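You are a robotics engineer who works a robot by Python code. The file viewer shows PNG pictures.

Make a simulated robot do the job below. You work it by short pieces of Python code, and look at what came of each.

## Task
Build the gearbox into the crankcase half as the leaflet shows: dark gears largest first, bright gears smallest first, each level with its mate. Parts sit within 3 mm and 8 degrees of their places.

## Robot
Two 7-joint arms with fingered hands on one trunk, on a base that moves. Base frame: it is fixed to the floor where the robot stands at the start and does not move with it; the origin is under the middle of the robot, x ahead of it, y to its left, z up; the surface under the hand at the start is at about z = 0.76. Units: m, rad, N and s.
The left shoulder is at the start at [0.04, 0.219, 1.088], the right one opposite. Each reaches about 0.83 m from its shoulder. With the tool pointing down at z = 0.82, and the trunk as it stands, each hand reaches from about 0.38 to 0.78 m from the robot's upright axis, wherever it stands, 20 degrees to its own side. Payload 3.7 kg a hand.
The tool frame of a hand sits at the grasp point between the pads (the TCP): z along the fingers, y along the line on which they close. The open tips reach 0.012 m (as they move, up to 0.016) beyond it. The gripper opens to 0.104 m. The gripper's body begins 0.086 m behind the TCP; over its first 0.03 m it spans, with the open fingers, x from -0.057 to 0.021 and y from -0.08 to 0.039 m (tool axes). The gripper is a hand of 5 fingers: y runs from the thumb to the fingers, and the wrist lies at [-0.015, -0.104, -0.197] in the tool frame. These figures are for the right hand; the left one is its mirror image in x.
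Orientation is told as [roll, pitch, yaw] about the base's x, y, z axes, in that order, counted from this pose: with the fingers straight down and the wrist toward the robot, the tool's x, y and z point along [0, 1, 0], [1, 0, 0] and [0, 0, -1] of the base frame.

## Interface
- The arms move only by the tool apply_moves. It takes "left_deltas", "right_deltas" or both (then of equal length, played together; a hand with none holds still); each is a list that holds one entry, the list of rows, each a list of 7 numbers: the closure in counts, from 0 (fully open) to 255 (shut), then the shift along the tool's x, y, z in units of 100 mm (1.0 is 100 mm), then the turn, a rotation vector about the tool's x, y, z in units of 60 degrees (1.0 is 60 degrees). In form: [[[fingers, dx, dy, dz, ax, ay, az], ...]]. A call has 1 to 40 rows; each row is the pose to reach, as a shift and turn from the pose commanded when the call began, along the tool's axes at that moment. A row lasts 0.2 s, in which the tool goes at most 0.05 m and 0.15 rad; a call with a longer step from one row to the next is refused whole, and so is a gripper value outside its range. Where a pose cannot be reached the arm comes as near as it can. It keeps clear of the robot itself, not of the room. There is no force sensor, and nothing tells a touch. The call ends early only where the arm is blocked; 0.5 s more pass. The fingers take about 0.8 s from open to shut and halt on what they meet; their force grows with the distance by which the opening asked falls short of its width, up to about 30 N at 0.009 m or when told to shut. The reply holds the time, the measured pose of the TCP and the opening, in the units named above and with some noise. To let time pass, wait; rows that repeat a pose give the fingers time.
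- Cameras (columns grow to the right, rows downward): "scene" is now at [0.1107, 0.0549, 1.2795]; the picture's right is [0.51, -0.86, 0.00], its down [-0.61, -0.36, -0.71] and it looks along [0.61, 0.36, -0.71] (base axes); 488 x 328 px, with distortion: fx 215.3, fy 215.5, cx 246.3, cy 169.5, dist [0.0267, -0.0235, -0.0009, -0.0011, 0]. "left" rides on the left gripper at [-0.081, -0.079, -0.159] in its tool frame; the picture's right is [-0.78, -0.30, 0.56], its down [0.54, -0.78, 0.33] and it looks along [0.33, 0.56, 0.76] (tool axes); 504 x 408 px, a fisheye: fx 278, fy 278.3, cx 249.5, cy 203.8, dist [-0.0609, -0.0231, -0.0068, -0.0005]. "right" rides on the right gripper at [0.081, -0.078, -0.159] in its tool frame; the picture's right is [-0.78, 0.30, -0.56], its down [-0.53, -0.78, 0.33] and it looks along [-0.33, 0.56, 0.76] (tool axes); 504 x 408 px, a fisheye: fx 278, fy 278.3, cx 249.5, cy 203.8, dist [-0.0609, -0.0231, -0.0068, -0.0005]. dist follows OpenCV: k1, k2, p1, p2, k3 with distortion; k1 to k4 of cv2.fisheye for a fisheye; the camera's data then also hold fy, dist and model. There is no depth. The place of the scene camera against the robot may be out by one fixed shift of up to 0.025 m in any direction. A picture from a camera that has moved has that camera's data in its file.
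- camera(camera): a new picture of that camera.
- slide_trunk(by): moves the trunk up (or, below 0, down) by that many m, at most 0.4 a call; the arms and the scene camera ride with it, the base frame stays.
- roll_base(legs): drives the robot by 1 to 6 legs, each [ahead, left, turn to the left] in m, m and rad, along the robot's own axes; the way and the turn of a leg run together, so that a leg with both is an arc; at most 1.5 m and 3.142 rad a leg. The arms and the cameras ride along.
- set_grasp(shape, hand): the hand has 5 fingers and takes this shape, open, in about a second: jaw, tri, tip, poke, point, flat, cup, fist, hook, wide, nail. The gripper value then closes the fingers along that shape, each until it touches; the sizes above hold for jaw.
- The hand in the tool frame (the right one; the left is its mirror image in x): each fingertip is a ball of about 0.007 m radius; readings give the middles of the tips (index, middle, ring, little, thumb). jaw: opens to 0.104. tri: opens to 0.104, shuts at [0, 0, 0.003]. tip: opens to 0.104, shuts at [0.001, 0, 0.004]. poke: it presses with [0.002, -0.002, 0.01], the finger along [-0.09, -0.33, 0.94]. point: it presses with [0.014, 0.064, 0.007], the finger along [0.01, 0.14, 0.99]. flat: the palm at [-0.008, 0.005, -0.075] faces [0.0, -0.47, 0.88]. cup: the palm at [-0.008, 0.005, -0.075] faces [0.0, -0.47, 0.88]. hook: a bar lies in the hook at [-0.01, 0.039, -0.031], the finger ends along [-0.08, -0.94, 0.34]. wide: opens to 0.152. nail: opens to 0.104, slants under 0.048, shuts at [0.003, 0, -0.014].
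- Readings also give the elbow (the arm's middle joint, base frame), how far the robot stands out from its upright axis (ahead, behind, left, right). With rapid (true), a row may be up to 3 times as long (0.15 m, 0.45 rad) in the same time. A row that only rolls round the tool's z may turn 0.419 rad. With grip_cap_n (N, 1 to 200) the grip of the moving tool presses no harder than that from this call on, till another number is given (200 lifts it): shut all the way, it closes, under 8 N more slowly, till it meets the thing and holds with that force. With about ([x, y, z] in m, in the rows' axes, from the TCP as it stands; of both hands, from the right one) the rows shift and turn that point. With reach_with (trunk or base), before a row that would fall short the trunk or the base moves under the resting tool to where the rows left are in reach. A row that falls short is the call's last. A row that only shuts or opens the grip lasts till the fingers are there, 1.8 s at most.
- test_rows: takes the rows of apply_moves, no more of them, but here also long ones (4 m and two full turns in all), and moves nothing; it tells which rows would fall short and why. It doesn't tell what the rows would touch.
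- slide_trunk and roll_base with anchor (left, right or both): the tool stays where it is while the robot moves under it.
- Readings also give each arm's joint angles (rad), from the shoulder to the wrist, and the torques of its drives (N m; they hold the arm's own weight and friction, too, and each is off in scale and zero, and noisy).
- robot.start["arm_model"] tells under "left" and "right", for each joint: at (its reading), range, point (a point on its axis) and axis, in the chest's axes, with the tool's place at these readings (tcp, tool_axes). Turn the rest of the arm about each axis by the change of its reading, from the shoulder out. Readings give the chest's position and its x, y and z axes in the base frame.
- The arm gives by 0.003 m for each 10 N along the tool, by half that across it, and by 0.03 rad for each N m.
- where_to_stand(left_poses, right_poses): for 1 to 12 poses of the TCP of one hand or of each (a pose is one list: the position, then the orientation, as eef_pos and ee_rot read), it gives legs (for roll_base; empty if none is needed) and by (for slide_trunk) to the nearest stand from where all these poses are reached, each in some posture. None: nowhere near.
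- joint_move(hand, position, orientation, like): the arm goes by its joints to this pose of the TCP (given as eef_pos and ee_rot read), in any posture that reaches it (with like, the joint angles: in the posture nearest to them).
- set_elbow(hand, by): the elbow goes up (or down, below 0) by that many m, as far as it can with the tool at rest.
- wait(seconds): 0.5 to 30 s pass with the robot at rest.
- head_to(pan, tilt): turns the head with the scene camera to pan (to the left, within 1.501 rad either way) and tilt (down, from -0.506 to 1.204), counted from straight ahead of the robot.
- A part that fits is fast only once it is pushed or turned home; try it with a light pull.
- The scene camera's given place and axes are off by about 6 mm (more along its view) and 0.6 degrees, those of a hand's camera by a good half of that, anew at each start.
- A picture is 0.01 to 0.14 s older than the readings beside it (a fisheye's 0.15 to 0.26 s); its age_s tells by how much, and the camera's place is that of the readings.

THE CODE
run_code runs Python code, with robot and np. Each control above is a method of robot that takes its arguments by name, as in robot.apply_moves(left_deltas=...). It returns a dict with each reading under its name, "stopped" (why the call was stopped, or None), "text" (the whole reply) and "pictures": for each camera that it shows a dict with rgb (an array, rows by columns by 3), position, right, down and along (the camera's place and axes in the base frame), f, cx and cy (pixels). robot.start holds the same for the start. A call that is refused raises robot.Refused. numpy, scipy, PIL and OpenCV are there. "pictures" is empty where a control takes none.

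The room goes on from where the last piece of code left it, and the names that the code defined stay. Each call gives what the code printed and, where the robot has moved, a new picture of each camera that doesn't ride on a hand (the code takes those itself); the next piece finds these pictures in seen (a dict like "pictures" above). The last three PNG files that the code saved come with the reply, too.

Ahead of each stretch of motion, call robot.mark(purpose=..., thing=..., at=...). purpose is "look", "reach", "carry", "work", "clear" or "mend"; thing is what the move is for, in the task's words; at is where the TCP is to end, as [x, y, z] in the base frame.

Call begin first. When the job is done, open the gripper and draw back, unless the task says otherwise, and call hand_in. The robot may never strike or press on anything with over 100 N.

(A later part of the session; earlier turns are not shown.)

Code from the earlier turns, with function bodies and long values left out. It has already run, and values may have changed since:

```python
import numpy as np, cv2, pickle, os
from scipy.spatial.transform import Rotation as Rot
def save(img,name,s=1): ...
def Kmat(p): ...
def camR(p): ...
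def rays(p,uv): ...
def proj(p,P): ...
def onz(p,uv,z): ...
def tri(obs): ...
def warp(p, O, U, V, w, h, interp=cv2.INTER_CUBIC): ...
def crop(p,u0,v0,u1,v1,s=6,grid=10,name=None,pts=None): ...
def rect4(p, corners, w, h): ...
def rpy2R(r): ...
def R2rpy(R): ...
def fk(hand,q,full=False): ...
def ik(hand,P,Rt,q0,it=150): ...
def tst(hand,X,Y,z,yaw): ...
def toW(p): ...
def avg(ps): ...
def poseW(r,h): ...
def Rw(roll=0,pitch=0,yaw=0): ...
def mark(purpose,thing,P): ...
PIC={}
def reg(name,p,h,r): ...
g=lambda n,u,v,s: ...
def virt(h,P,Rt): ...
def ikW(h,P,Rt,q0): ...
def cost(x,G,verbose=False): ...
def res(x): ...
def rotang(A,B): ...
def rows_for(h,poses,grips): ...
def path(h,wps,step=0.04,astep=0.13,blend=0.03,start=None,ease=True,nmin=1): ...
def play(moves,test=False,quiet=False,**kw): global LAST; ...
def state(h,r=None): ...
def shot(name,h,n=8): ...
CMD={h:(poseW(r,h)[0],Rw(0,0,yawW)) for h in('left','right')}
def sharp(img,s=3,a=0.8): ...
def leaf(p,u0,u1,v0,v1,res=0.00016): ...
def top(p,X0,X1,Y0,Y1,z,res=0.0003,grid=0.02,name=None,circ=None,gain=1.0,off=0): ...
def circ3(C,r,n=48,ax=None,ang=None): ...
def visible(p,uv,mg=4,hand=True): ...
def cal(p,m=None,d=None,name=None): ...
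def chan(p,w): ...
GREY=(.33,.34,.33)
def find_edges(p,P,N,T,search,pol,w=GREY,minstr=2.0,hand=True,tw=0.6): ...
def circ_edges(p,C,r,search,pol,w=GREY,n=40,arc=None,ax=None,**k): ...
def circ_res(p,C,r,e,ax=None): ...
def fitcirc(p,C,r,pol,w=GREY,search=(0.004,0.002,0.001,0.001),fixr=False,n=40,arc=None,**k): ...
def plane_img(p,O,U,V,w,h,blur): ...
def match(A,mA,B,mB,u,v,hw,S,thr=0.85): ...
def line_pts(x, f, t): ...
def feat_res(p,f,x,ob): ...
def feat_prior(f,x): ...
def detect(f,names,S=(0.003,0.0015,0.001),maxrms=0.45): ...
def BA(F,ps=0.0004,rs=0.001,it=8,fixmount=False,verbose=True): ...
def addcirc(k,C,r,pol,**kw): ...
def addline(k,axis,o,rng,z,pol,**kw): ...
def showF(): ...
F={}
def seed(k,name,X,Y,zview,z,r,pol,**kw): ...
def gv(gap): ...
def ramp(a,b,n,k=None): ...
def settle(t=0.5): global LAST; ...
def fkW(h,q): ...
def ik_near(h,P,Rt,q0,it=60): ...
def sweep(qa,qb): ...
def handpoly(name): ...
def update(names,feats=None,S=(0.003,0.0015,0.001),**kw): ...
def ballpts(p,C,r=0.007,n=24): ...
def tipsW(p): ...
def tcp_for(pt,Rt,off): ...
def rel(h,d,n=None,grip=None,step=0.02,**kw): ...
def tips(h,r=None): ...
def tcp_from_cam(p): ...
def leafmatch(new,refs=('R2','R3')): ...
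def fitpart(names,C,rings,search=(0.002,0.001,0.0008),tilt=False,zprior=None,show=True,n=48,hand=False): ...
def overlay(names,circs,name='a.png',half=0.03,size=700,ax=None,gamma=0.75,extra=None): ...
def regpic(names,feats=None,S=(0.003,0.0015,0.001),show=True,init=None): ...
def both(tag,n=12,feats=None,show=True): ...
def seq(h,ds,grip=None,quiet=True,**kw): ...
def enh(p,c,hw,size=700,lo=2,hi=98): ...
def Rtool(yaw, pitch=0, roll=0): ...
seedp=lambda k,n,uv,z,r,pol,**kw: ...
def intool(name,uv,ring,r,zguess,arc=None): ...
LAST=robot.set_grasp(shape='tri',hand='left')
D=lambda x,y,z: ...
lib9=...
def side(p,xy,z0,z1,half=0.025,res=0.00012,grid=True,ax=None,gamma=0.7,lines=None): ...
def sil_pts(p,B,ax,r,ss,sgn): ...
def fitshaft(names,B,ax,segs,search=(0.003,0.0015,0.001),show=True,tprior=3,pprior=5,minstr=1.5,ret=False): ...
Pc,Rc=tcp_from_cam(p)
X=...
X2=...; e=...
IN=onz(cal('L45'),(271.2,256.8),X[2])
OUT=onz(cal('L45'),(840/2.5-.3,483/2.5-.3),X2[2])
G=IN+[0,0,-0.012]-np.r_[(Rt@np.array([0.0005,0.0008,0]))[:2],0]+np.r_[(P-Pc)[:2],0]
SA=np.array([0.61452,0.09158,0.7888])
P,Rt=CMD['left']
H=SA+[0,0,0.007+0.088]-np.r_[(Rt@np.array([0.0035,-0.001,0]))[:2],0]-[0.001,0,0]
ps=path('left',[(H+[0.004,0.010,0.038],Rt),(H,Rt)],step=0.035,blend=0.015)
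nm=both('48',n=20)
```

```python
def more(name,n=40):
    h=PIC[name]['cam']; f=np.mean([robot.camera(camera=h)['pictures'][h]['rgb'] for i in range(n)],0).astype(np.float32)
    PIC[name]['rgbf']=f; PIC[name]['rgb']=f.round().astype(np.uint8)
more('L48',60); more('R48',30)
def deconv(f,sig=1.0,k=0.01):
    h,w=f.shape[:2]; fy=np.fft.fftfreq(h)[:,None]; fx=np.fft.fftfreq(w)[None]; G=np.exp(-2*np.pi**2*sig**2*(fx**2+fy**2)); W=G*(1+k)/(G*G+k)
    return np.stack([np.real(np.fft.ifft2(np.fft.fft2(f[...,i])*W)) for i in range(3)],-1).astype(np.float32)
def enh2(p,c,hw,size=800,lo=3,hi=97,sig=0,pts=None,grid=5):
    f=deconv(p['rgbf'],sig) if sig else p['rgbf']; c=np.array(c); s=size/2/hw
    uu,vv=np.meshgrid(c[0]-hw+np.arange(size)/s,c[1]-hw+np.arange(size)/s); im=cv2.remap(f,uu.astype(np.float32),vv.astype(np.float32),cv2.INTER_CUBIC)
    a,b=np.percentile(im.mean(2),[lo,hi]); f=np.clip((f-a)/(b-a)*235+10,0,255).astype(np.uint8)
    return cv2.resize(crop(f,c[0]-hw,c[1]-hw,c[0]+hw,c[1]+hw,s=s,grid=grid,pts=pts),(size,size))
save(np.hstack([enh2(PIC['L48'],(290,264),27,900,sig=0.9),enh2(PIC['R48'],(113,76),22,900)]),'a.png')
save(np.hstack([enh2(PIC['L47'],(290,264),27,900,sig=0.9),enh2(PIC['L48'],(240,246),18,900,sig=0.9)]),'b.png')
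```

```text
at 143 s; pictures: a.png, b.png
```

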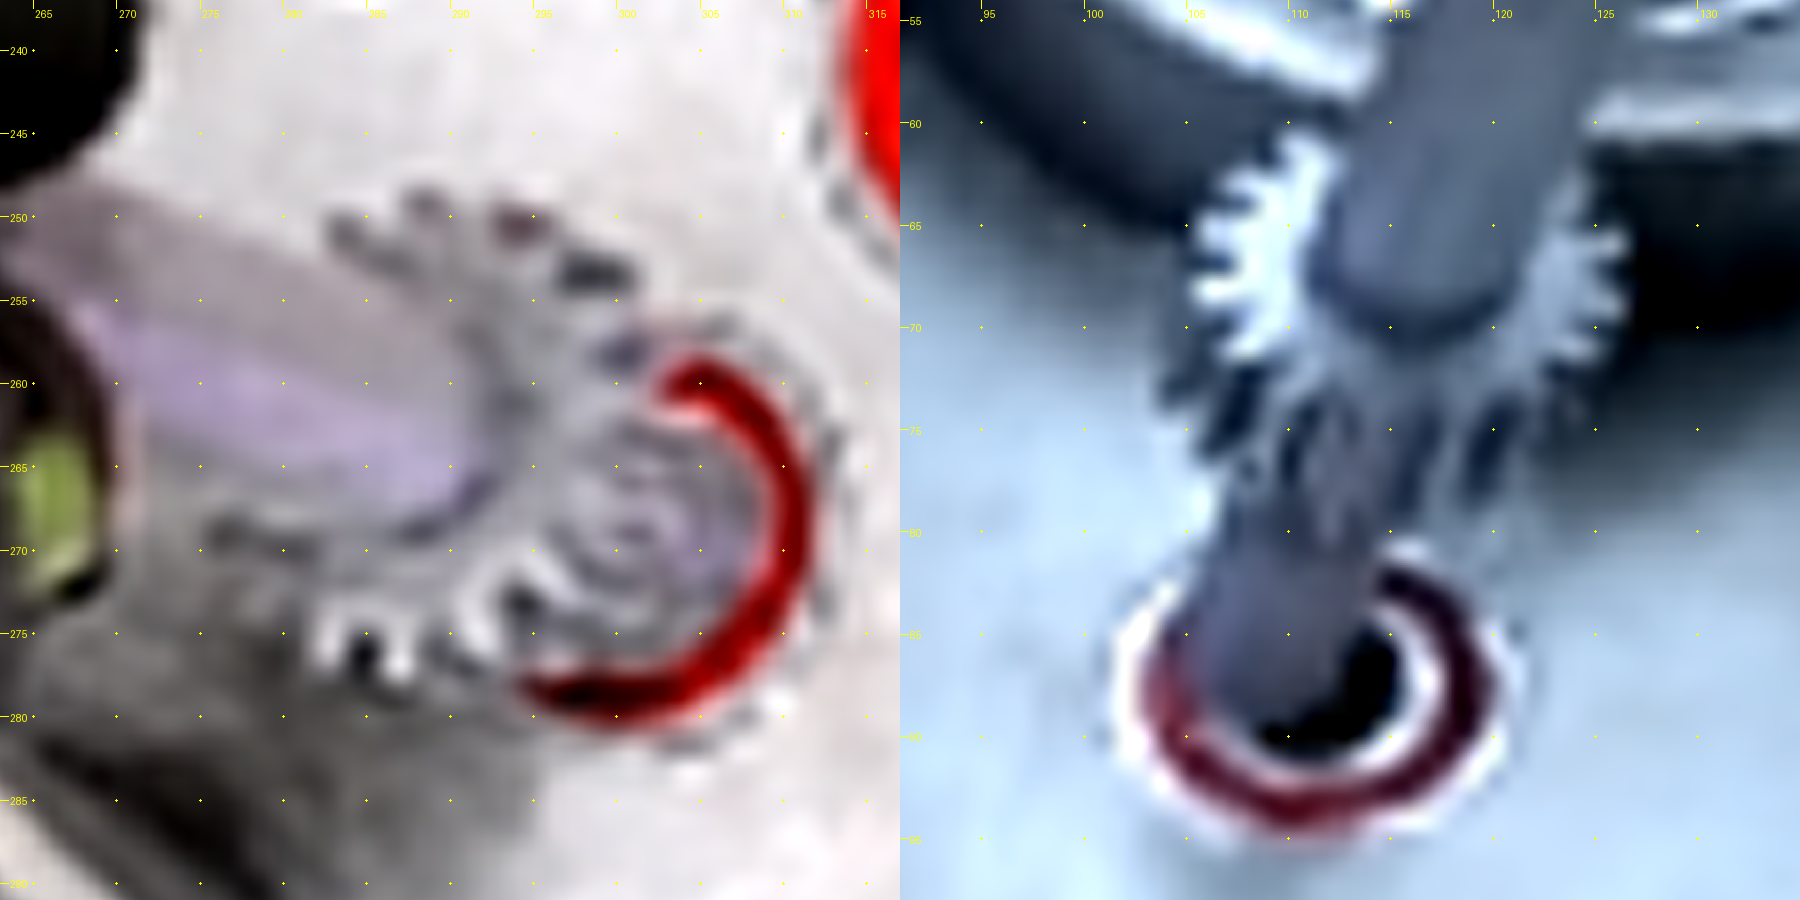

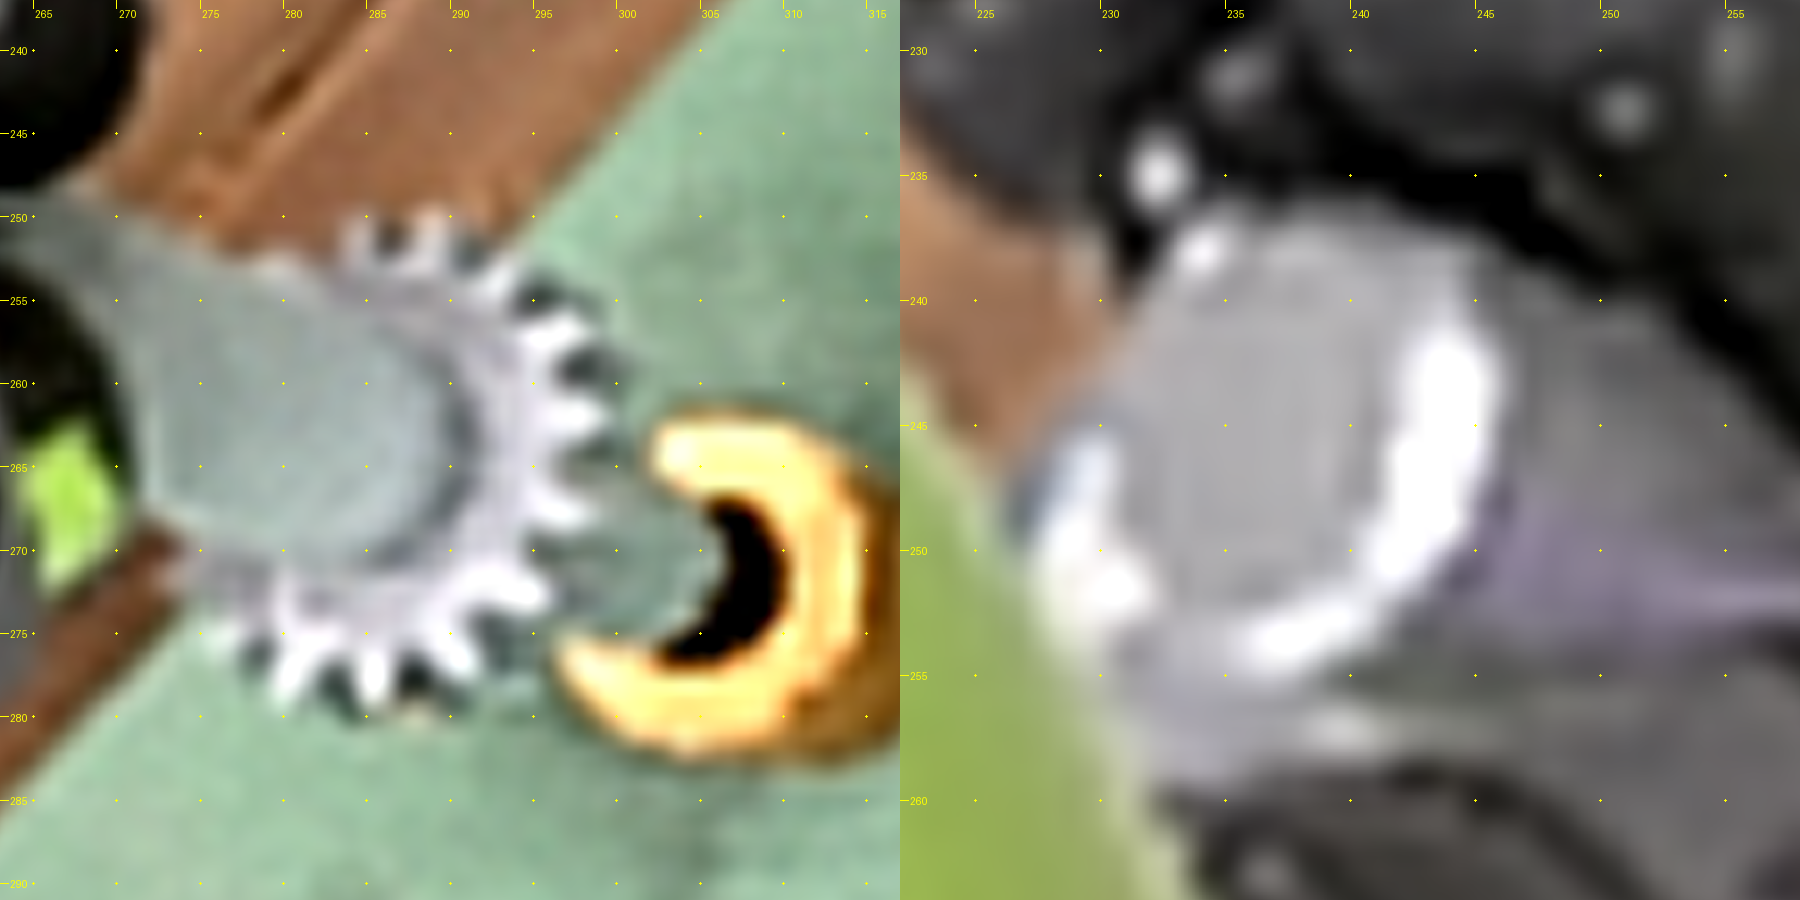

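```python
def wire(p,B,ax,prof):
    """prof: list of (s,r) circles, and silhouettes between equal radii"""
    pts=[proj(p,circ3(B+ax*s,r,40,ax=ax)) for s,r in prof]
    for (s0,r0),(s1,r1) in zip(prof[:-1],prof[1:]):
        if r0==r1:
            for sg in(1,-1): pts.append(proj(p,sil_pts(p,B,ax,r0,np.arange(s0,s1,0.003),sg)[0]))
    return np.vstack(pts)
cL,cR=cal('L48'),cal('R48')
save(enh2(PIC['R48'],(133,25),14,600),'c.png')
Tt,e=tri([(cL,(237.2,246.0)),(cR,(135.6,21.3))]); print('top',(Tt-SA)*1e3,e)
Tp,e=tri([(cL,(285.8,262.3)),(cR,(115.9,66.8))]); print('pinion',(Tp-SA)*1e3,e)
ax=(Tt-Tp)/np.linalg.norm(Tt-Tp); print(np.linalg.norm(Tt-Tp),np.degrees(ax[:2]))
Bt=Tp-ax*0.029; print('end',(Bt-SA)*1e3)
INP=[(0,0.0058),(0.020,0.0058),(0.021,0.0138),(0.029,0.0138),(0.0291,0.007),(0.099,0.007)]
save(np.hstack([enh2(PIC['L48'],(275,258),45,900,sig=0.9,pts=wire(cL,Bt,ax,INP),grid=10),enh2(PIC['R48'],(113,76),22,900,pts=wire(cR,Bt,ax,INP))]),'a.png')
```

```text
top [ -0.50882935  -2.12232585 108.1366989 ] [[1.5, 0.4], [1.0, -0.6]]
pinion [-2.12251073 -3.24291376 40.44125653] [[0.8, 0.2], [0.6, -0.3]]
0.0677239440844236 [1.36520596 0.94803926]
end [-2.81350356 -3.72275955 11.45346122]
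at 143 s; pictures: c.png, a.png
```

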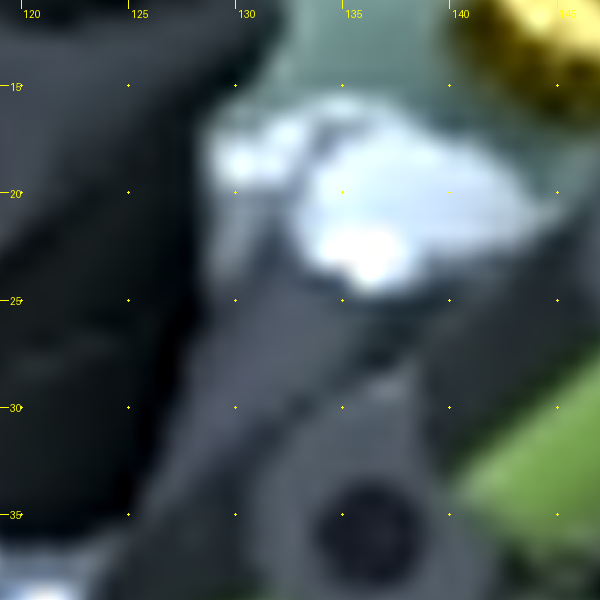

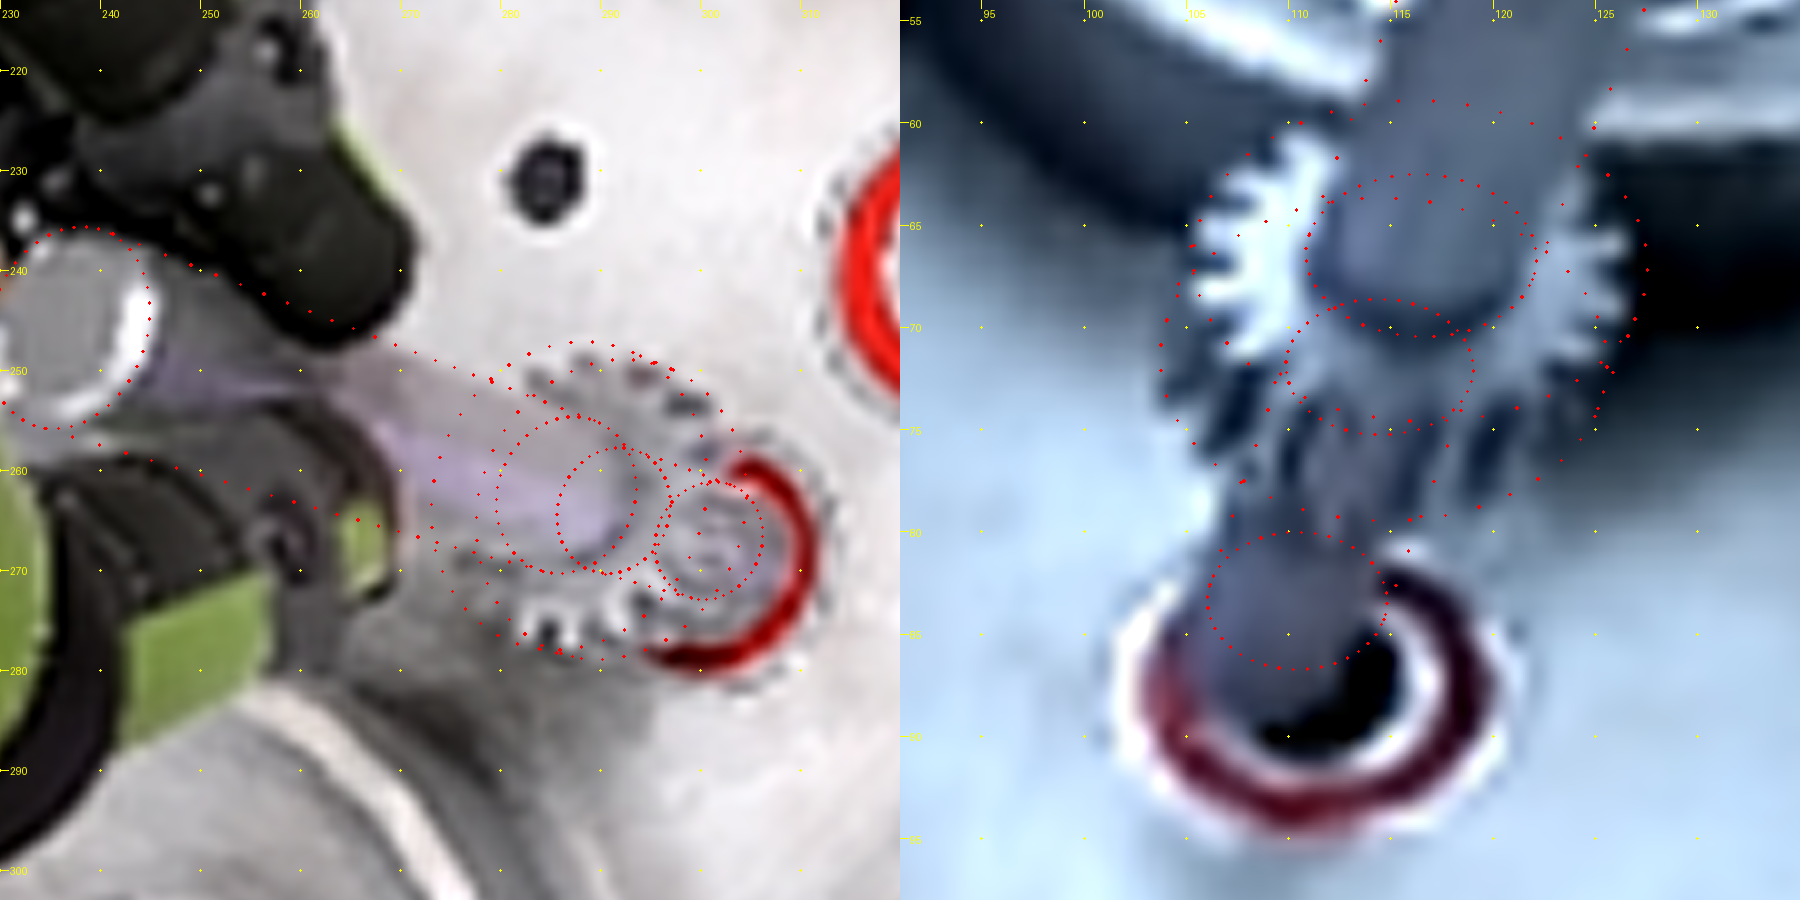

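```python
lib9=lib9.replace("minstr=1.5,ret=False):","minstr=1.5,pts=()):").replace("            return np.concatenate(o+[(y[4:]-r0)","            for n,q,s_,wt in pts:\n                P=b+a*s_; uv=proj(cams[n],P)[0]; t=proj(cams[n],P+a*1e-4)[0]-uv; t/=np.linalg.norm(t); d=np.array(q)-uv; o.append([(d[0]*t[1]-d[1]*t[0])]*wt)\n            return np.concatenate(o+[(y[4:]-r0)")
open('lib9.py','w').write(lib9); exec(lib9)
B0=Tp-ax*0.0325
segs=[dict(r=0.0058,s=(0.002,0.014),pics=['R']),dict(r=0.0064,s=(0.036,0.066),pics=['R']),dict(r=0.0066,s=(0.036,0.064),pics=['L'])]
pts=[('L48',(237.0,245.9),0.100,10),('R48',(136.3,20.2),0.101,10),('R48',(115.9,66.8),0.0325,10),('L48',(285.8,262.5),0.0325,6)]
B,ax=fitshaft(nm,B0,ax,segs,search=(0.0015,0.001),pts=pts,minstr=0.8); print((B-SA)*1e3)
B_,ax_=fitshaft(nm,B0,ax,segs[:1],search=(0.0015,0.001),pts=pts,minstr=0.8); print((B_-SA)*1e3)
INP=[(0,0.0058),(0.0235,0.0058),(0.0236,0.0134),(0.0325,0.0134),(0.0326,0.0065),(0.100,0.0065)]
for lab,n,uv in (('pinion','R48',(115.9,66.8)),('pinion','L48',(285.8,262.3)),('top','R48',(136.3,20.2)),('top','L48',(236.2,245.6)),('end','R48',(109.0,85.4))):
    ss=np.arange(-0.01,0.12,0.0001); d=np.linalg.norm(proj(cal(n),B+np.outer(ss,ax))-uv,axis=1); print(lab,n,round((B[2]+ss[d.argmin()]-SA[2])*1e3,1),d.min().round(2))
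save(np.hstack([enh2(PIC['L48'],(275,258),45,900,sig=0.9,pts=wire(cL,B,ax,INP),grid=10),enh2(PIC['R48'],(120,56),42,900,pts=wire(cR,B,ax,INP),grid=10)]),'a.png')
```

```text
B [611.05  87.7  796.75] tilt [1.44 0.9 ] ['L48+1 r6.7 13/15', 'L48-1 r6.7 7/15', 'R48+1 r6.1 4/6', 'R48-1 r6.1 5/7', 'R48+1 r6.6 6/9', 'R48-1 r6.6 7/14']
[-3.47479158 -3.87711425  7.9549342 ]
B [610.92  87.78 796.75] tilt [1.46 0.84] ['R48+1 r6.2 3/5', 'R48-1 r6.2 5/6']
[-3.59828264 -3.80146788  7.9549342 ]
pinion R48 40.0 0.01
pinion L48 42.8 0.1
top R48 108.9 0.09
top L48 111.5 0.03
end R48 7.6 0.27
at 143 s; pictures: a.png
```

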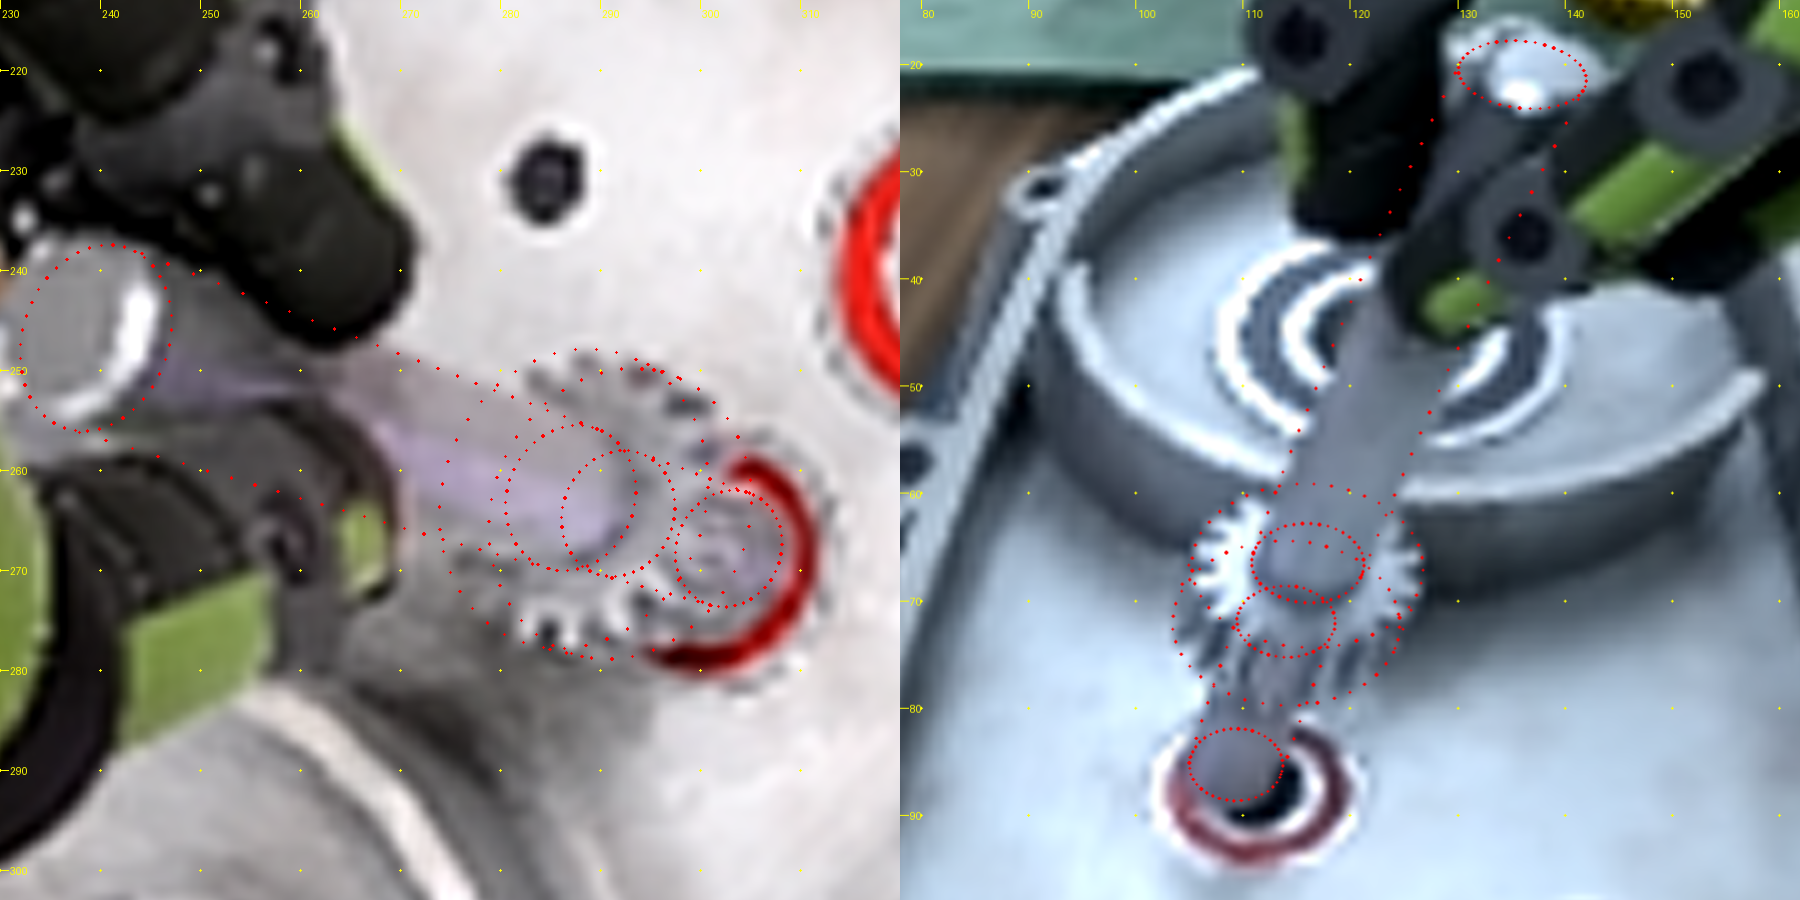

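```python
def align(h,B,ax,Bt,n=3,gain=1.0,lift=0.0,grip=None,dyaw=0,tail=(),**kw):
    """move so that the part's point B goes to Bt and its axis upright; tail: further shifts in mm"""
    P,Rt=CMD[h]; v=np.cross(ax,[0,0,1.])*gain+np.array([0,0,np.radians(dyaw)]); ps=[]; d=np.array(Bt)-B
    for i in range(1,n+1):
        f=i/n; fl=min(1,f*1.5) if n>1 else 1; Rc=Rot.from_rotvec(v*fl).as_matrix()
        ps.append((B+d*[fl,fl,f]+[0,0,lift*np.sin(np.pi*f)]+Rc@(P-B),Rc@Rt))
    ps+=[(ps[-1][0]+np.array(t)*1e-3,ps[-1][1]) for t in tail]
    play({h:(ps,grip)},quiet=True,**kw); settle(); state(h)
def track(ref,new,uv,hw=7,S=25,sub=True):
    """shift of the patch round uv from picture ref to picture new"""
    a=chan(PIC[ref],GREY); b=chan(PIC[new],GREY); u,v=int(round(uv[0])),int(round(uv[1]))
    T=a[v-hw:v+hw+1,u-hw:u+hw+1]; u0,v0=max(0,u-hw-S),max(0,v-hw-S); W=b[v0:v+hw+S+1,u0:u+hw+S+1]
    c=cv2.matchTemplate(W,T,cv2.TM_CCOEFF_NORMED); j,i=np.unravel_index(c.argmax(),c.shape); d=np.array([u0+i+hw-u,v0+j+hw-v],float)
    if 0<i<c.shape[1]-1: d[0]+=0.5*(c[j,i-1]-c[j,i+1])/(c[j,i-1]-2*c[j,i]+c[j,i+1])
    if 0<j<c.shape[0]-1: d[1]+=0.5*(c[j-1,i]-c[j+1,i])/(c[j-1,i]-2*c[j,i]+c[j+1,i])
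    return np.array(uv)+d,round(float(c.max()),2)
B=np.r_[B[:2],SA[2]+0.0078]
align('left',B,ax,SA+[0,0,0.0022])
nm=both('49',n=30,show=False)
pts=[('L49',track('L48','L49',(237.0,245.9),8,4),0.100,10),('R49',track('R48','R49',(136.3,20.2),6,10),0.101,10),('R49',track('R48','R49',(115.9,66.8),8,10),0.0325,10),('L49',track('L48','L49',(287,262.7),10,4),0.0325,6)]
print(pts); pts=[(a,b[0],c,d) for a,b,c,d in pts]
B,ax=fitshaft(nm,SA+[0,0,0.0022],[0,0,1],segs,search=(0.002,0.0015,0.001),pts=pts,minstr=0.8); print((B-SA)*1e3)
cL,cR=cal(nm[0]),cal(nm[1])
def heights(B,ax,pts,z0):
    ss=np.arange(-0.02,0.13,0.0001); o=[]
    for n,uv,s_,_ in pts:
        d=np.linalg.norm(proj(cal(n),B+np.outer(ss,ax))-uv,axis=1); o.append((n,round((B[2]+ss[d.argmin()]-s_-z0)*1e3,1),round(d.min(),2)))
    print('end height by',o)
heights(B,ax,pts,SA[2])
save(np.hstack([enh2(PIC[nm[0]],(290,264),27,900,sig=0.9,pts=wire(cL,B,ax,INP)),enh2(PIC[nm[1]],(113,78),22,900,pts=wire(cR,B,ax,INP))]),'a.png')
```

```text
left t 144.8 P [0.613  0.0911 0.8785] rpy [  1.3  -1.1 -20. ] err mm [-1.5  0.6  0.3] deg [-0.09 -0.02 -0.03] gap 0.0041 q [1.339, 0.461, -1.351, 1.95, 0.815, -1.456, 1.082]
[('L49', (array([237.5594281 , 245.66799875]), 0.93), 0.1, 10), ('R49', (array([136.28078336,  22.2272554 ]), 0.84), 0.101, 10), ('R49', (array([118.04624135,  67.42175271]), 0.91), 0.0325, 10), ('L49', (array([286.03734815, 263.78668508]), 0.94), 0.0325, 6)]
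B [615.15  93.98 791.  ] tilt [-0.3  -0.99] ['L49+1 r6.7 13/14', 'L49-1 r6.7 8/9', 'R49+1 r5.7 3/5', 'R49-1 r5.7 2/6', 'R49+1 r6.3 6/13', 'R49-1 r6.3 10/15']
[0.62732253 2.39566607 2.2       ]
end height by [('L49', np.float64(5.7), np.float64(0.02)), ('R49', np.float64(3.4), np.float64(0.07)), ('R49', np.float64(2.1), np.float64(0.08)), ('L49', np.float64(3.4), np.float64(0.13))]
at 145 s; pictures: scene, a.png
```

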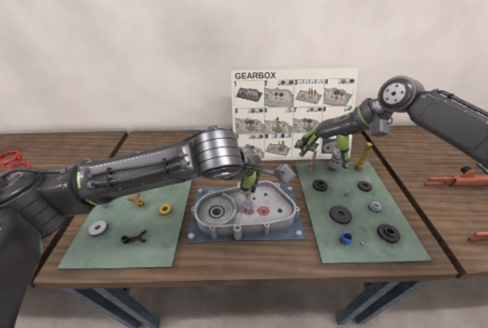

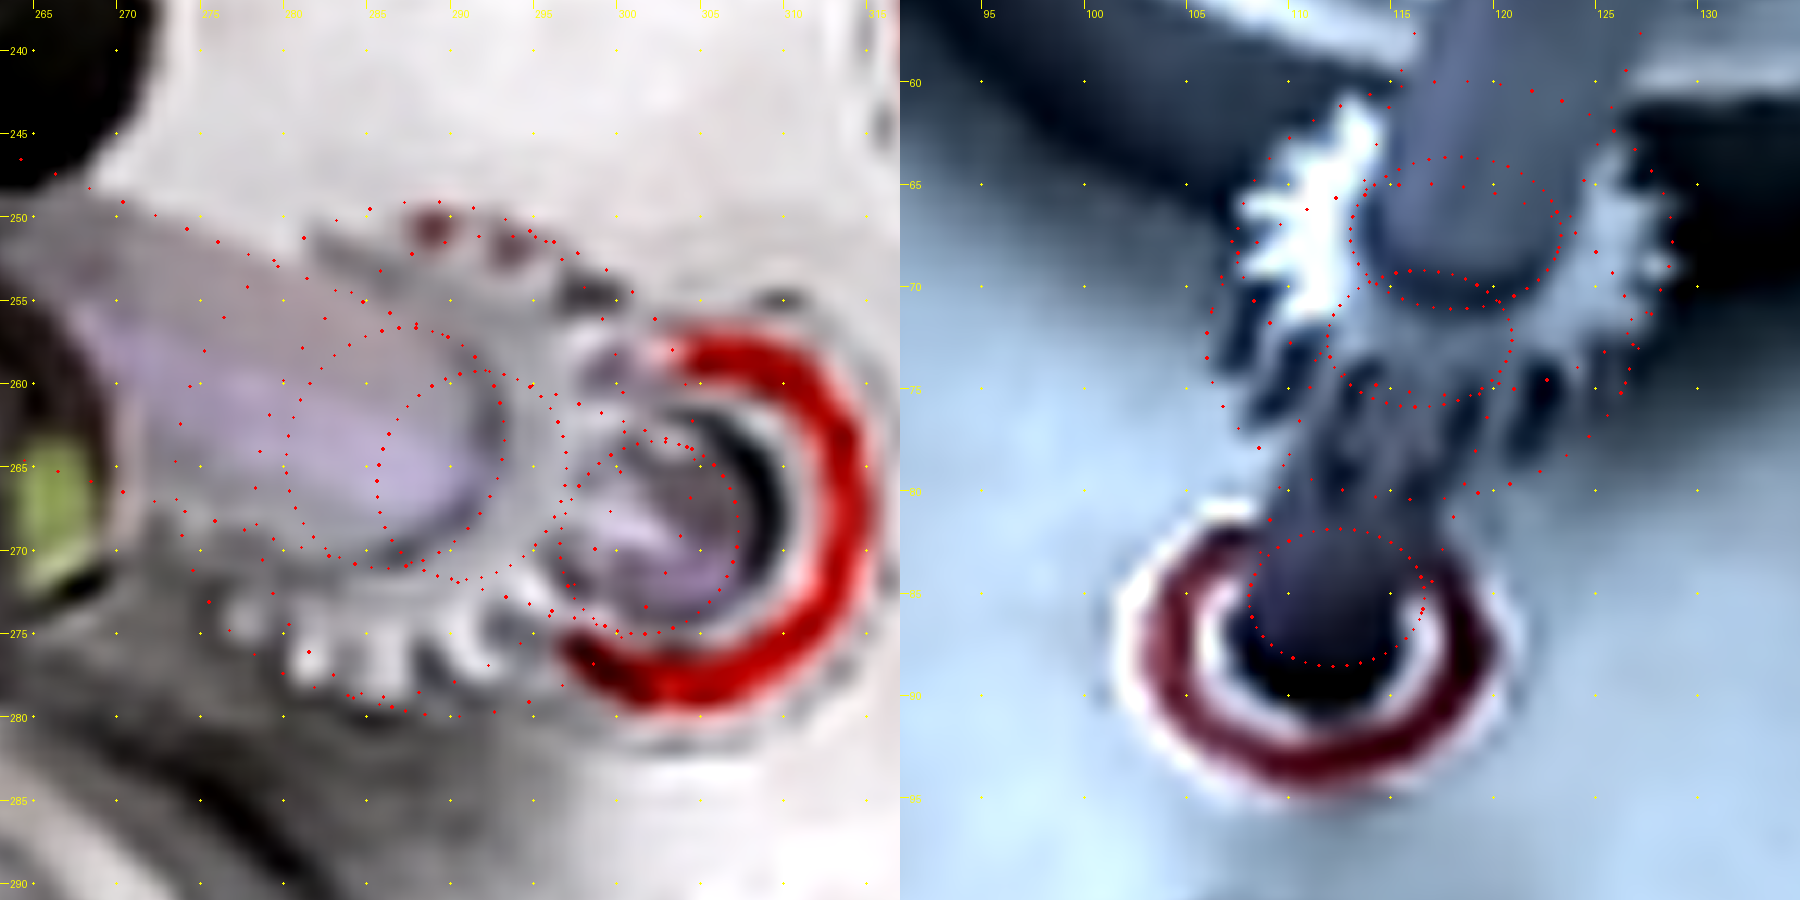

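```python
seq('left',[[-0.15,-0.6,-0.1],[-0.35,-1.4,-0.3],[-0.5,-2.1,-0.6]])
def shaftfix(tag,prev,pts,B0,ax0,segs,S0,prof,hws=(8,6,8,10),view=((290,264),27,(113,78),22),n=24):
    nm=both(tag,n=n,show=False)
    new=[]
    for (n_,uv,s_,wt),hw in zip(pts,hws):
        n2=n_[0]+tag; q,c=track(n_,n2,uv,hw,10); new.append((n2,q,s_,wt if c>0.8 else 0.01))
    B,ax=fitshaft(nm,B0,ax0,segs,search=(0.002,0.0015,0.001),pts=new,minstr=0.8); print('end off',((B-S0)*1e3).round(2)[:2],[q[1].round(1).tolist() for q in new]); heights(B,ax,new,S0[2])
    cL,cR=cal(nm[0]),cal(nm[1])
    save(np.hstack([enh2(PIC[nm[0]],view[0],view[1],800,sig=0.9,pts=wire(cL,B,ax,prof[:1])),enh2(PIC[nm[1]],view[2],view[3],800,pts=wire(cR,B,ax,prof[:1]))]),'a.png')
    return B,ax,new
B,ax,pts=shaftfix('50','49',pts,SA+[0,0,0.0018],ax,segs,SA,INP,view=((300,267),18,(112,84),14))
```

```text
left t 146.3 P [0.6134 0.0891 0.8785] rpy [  1.3  -1.1 -20.2] err mm [-0.6  0.7  0.9] deg [-0.03 -0.04 -0.15] gap 0.0047 q [1.339, 0.452, -1.353, 1.944, 0.813, -1.459, 1.084]
B [614.75  93.78 790.6 ] tilt [-0.29 -2.54] ['L50+1 r6.7 13/14', 'L50-1 r6.7 6/9', 'R50+1 r5.7 2/6', 'R50-1 r5.7 2/5', 'R50+1 r6.6 6/13', 'R50-1 r6.6 5/15']
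end off [0.23 2.2 ] [[237.5, 245.2], [135.3, 24.0], [117.5, 68.2], [285.2, 265.0]]
end height by [('L50', np.float64(6.5), np.float64(0.03)), ('R50', np.float64(3.0), np.float64(0.06)), ('R50', np.float64(1.7), np.float64(0.13)), ('L50', np.float64(3.3), np.float64(0.05))]
at 146 s; pictures: scene, a.png
```

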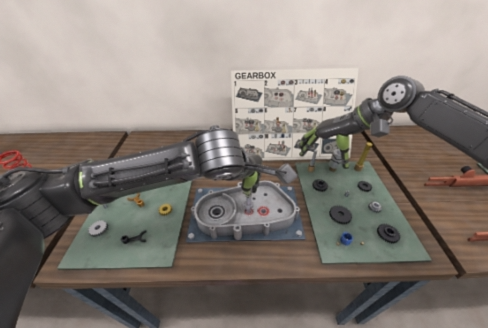

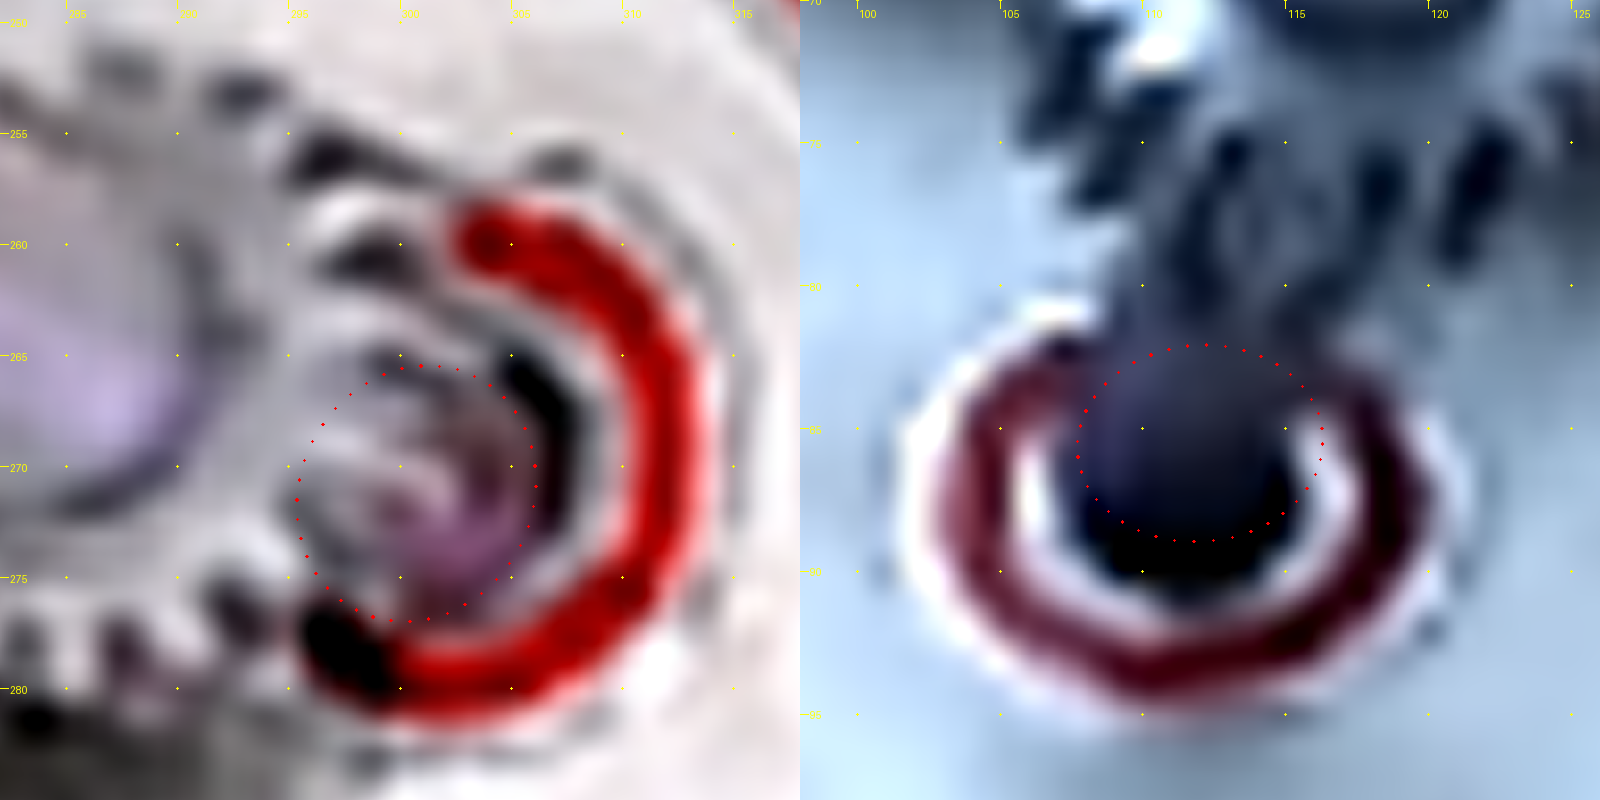

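```python
seq('left',[[0,0,1.2],[0,0,2.5]])
B,ax,pts=shaftfix('51','50',pts,B+[0,0,0.002],ax,segs,SA,INP,view=((300,267),18,(112,84),14)); print(LAST['left_fingertips'])
```

```text
left t 147.6 P [0.6132 0.0897 0.8806] rpy [  1.3  -1.1 -20.2] err mm [-0.9  1.3  0.5] deg [-0.03 -0.04 -0.15] gap 0.0047 q [1.342, 0.452, -1.349, 1.946, 0.819, -1.463, 1.084]
B [614.87  93.96 792.6 ] tilt [-0.55 -2.82] ['L51+1 r6.7 13/14', 'L51-1 r6.7 6/11', 'R51+1 r5.8 3/6', 'R51-1 r5.8 2/5', 'R51+1 r6.6 6/13', 'R51-1 r6.6 6/13']
end off [0.35 2.38] [[238.1, 245.2], [135.4, 22.9], [117.8, 67.2], [285.1, 265.0]]
end height by [('L51', np.float64(8.4), np.float64(0.03)), ('R51', np.float64(4.6), np.float64(0.09)), ('R51', np.float64(3.4), np.float64(0.08)), ('L51', np.float64(5.6), np.float64(0.02))]
[[-0.0081, 0.0065, 0.0037], [0.0078, 0.0105, 0.0045], [0.0243, -0.0038, -0.0662], [0.0376, -0.0049, -0.0714], [-0.0005, -0.0101, 0.0018]]
at 148 s; pictures: scene, a.png
```

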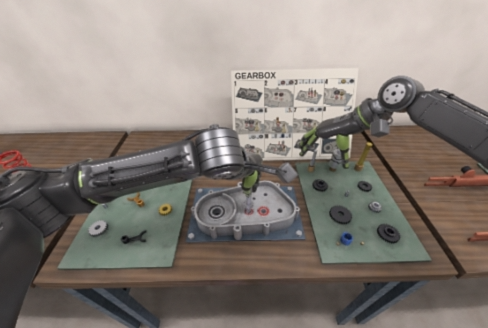

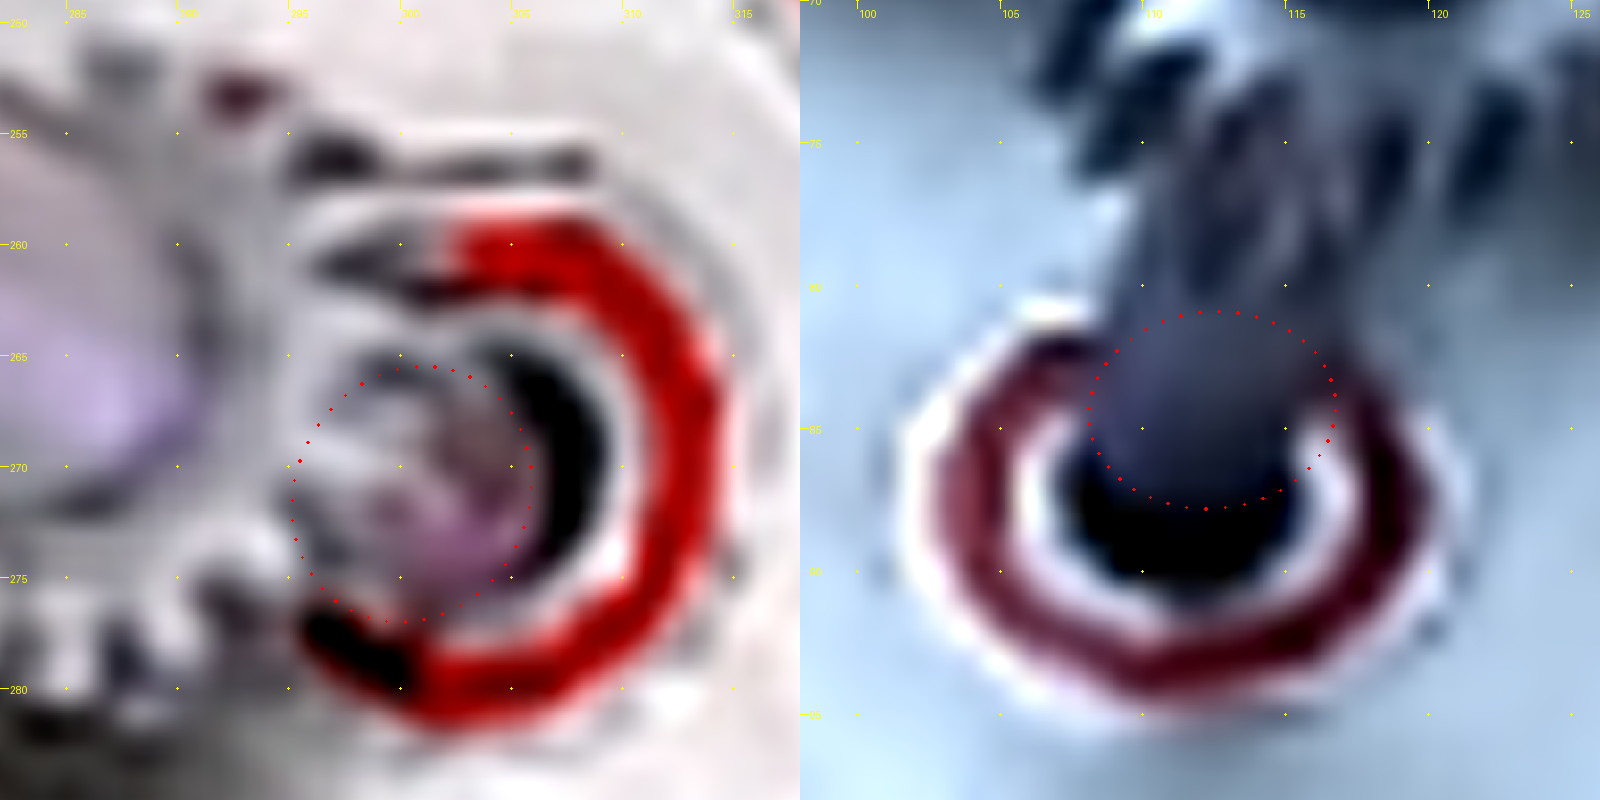

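```python
B=np.r_[B[:2],SA[2]+0.002]
align('left',B,ax,SA+[0,0,0.002],n=4,gain=0.85)
B,ax,pts=shaftfix('52','51',pts,SA+[0,0,0.0035],[0,0,1],segs,SA,INP,view=((300,267),18,(112,84),14))
```

```text
left t 149.0 P [0.6137 0.0892 0.881 ] rpy [ -1.1  -1.3 -20. ] err mm [-0.7 -0.5  0.7] deg [ 0.02  0.1  -0.08] gap 0.0047 q [1.325, 0.476, -1.33, 1.951, 0.827, -1.428, 1.082]
B [615.06  92.2  792.3 ] tilt [-0.06 -0.65] ['L52+1 r6.7 13/15', 'L52-1 r6.7 5/10', 'R52+1 r5.8 2/5', 'R52-1 r5.8 4/7', 'R52+1 r6.5 4/11', 'R52-1 r6.5 9/16']
end off [0.54 0.62] [[238.1, 245.0], [136.6, 22.2], [118.1, 67.5], [284.8, 264.8]]
end height by [('L52', np.float64(8.7), np.float64(0.03)), ('R52', np.float64(4.2), np.float64(0.11)), ('R52', np.float64(3.5), np.float64(0.07)), ('L52', np.float64(6.1), np.float64(0.12))]
at 149 s; pictures: scene, a.png
```

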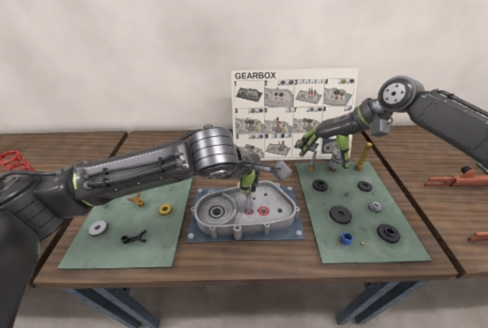

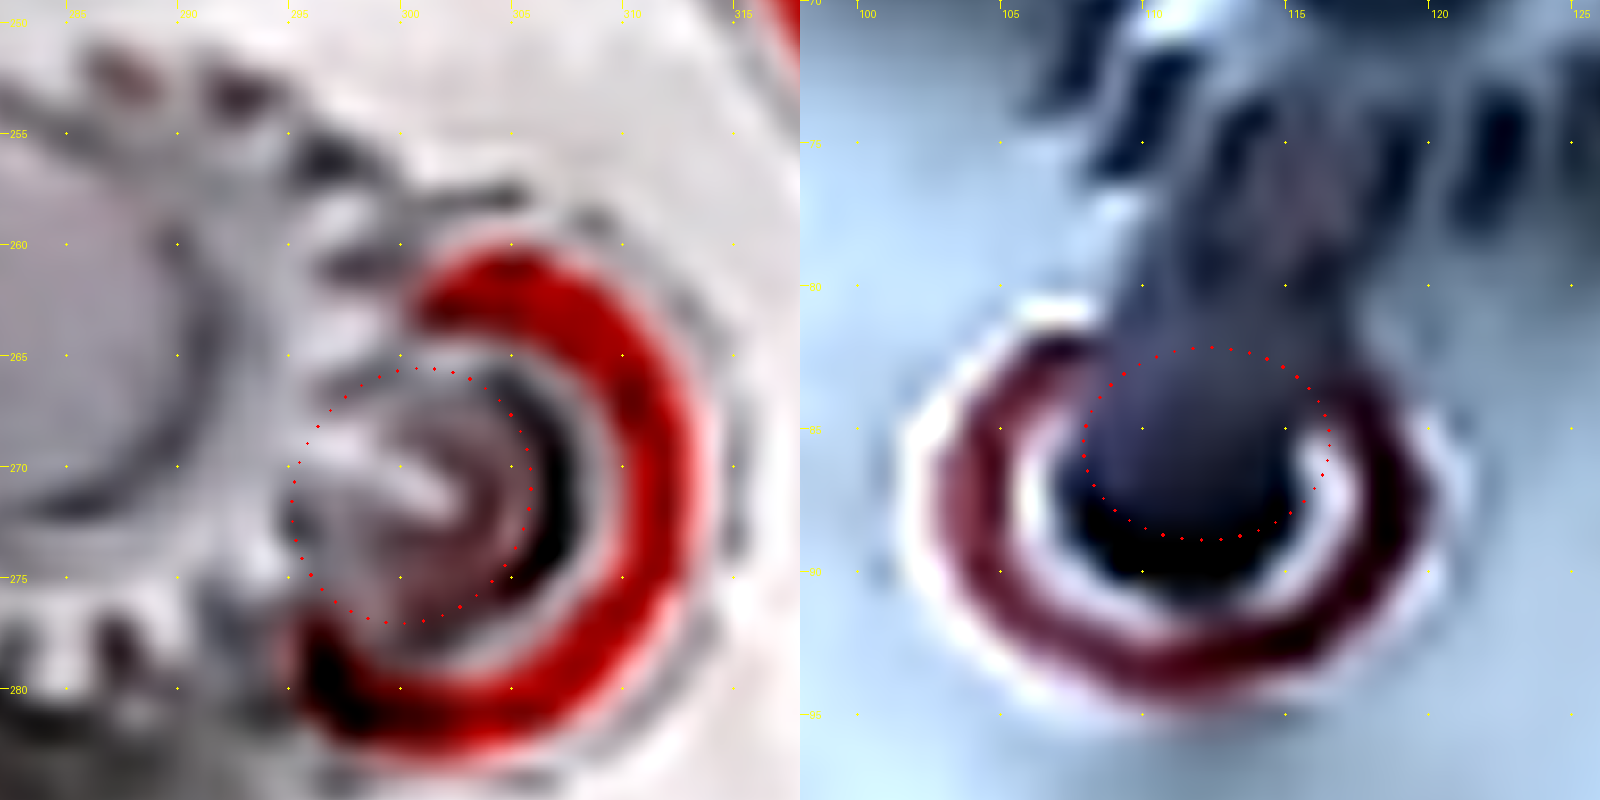

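```python
seq('left',[[-0.4,-0.4,-0.3],[-0.45,-0.45,-1.5],[-0.45,-0.45,-3.2],[-0.45,-0.45,-5]]); print(LAST['left_joint torques'])
B,ax,pts=shaftfix('53','52',pts,SA+[0,0,0.0],[0,0,1],segs[1:],SA,INP,view=((300,267),18,(112,84),14))
```

```text
left t 150.7 P [0.6136 0.0888 0.8755] rpy [ -1.1  -1.3 -20.1] err mm [-0.3 -0.5  0.2] deg [ 0.04  0.16 -0.14] gap 0.005 q [1.314, 0.473, -1.337, 1.948, 0.815, -1.422, 1.086]
[14.66, 0.26, 7.12, 1.4, -0.66, 0.49, -0.1]
Traceback (most recent call last):
  File "code83", line 3, in <module>
    B,ax,pts=shaftfix('53','52',pts,SA+[0,0,0.0],[0,0,1],segs[1:],SA,INP,view=((300,267),18,(112,84),14))
             ~~~~~~~~^^^^^^^^^^^^^^^^^^^^^^^^^^^^^^^^^^^^^^^^^^^^^^^^^^^^^^^^^^^^^^^^^^^^^^^^^^^^^^^^^^^^
  File "code80", line 8, in shaftfix
    B,ax=fitshaft(nm,B0,ax0,segs,search=(0.002,0.0015,0.001),pts=new,minstr=0.8); print('end off',((B-S0)*1e3).round(2)[:2],[q[1].round(1).tolist() for q in new]); heights(B,ax,new,S0[2])
         ~~~~~~~~^^^^^^^^^^^^^^^^^^^^^^^^^^^^^^^^^^^^^^^^^^^^^^^^^^^^^^^^^^^^^^^
TypeError: can't multiply sequence by non-int of type 'float'
at 151 s; pictures: scene
```

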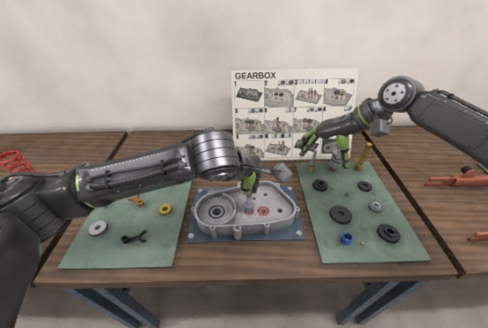

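```python
lib9=lib9.replace("o.append([(d[0]*t[1]-d[1]*t[0])]*wt)","o.append([(d[0]*t[1]-d[1]*t[0])]*int(wt))")
open('lib9.py','w').write(lib9); exec(lib9)
for (n_,uv,s_,wt),hw in zip(pts,(8,6,8,10)): print(n_,uv,track(n_,n_[0]+'53',uv,hw,10))
save(np.hstack([enh2(PIC['L53'],(295,267),24,800,sig=0.9),enh2(PIC['R53'],(114,78),20,800)]),'a.png')
```

```text
L52 [238.10313849 244.98934853] (array([238.15562496, 243.81081544]), 0.91)
R52 [136.61089784  22.20191888] (array([134.81658812,  27.2012745 ]), 0.84)
R52 [118.1125137  67.4886167] (array([117.56470735,  71.4778648 ]), 0.8)
L52 [284.8324849  264.77984652] (array([284.26138869, 264.2123436 ]), 0.86)
at 151 s; pictures: a.png
```

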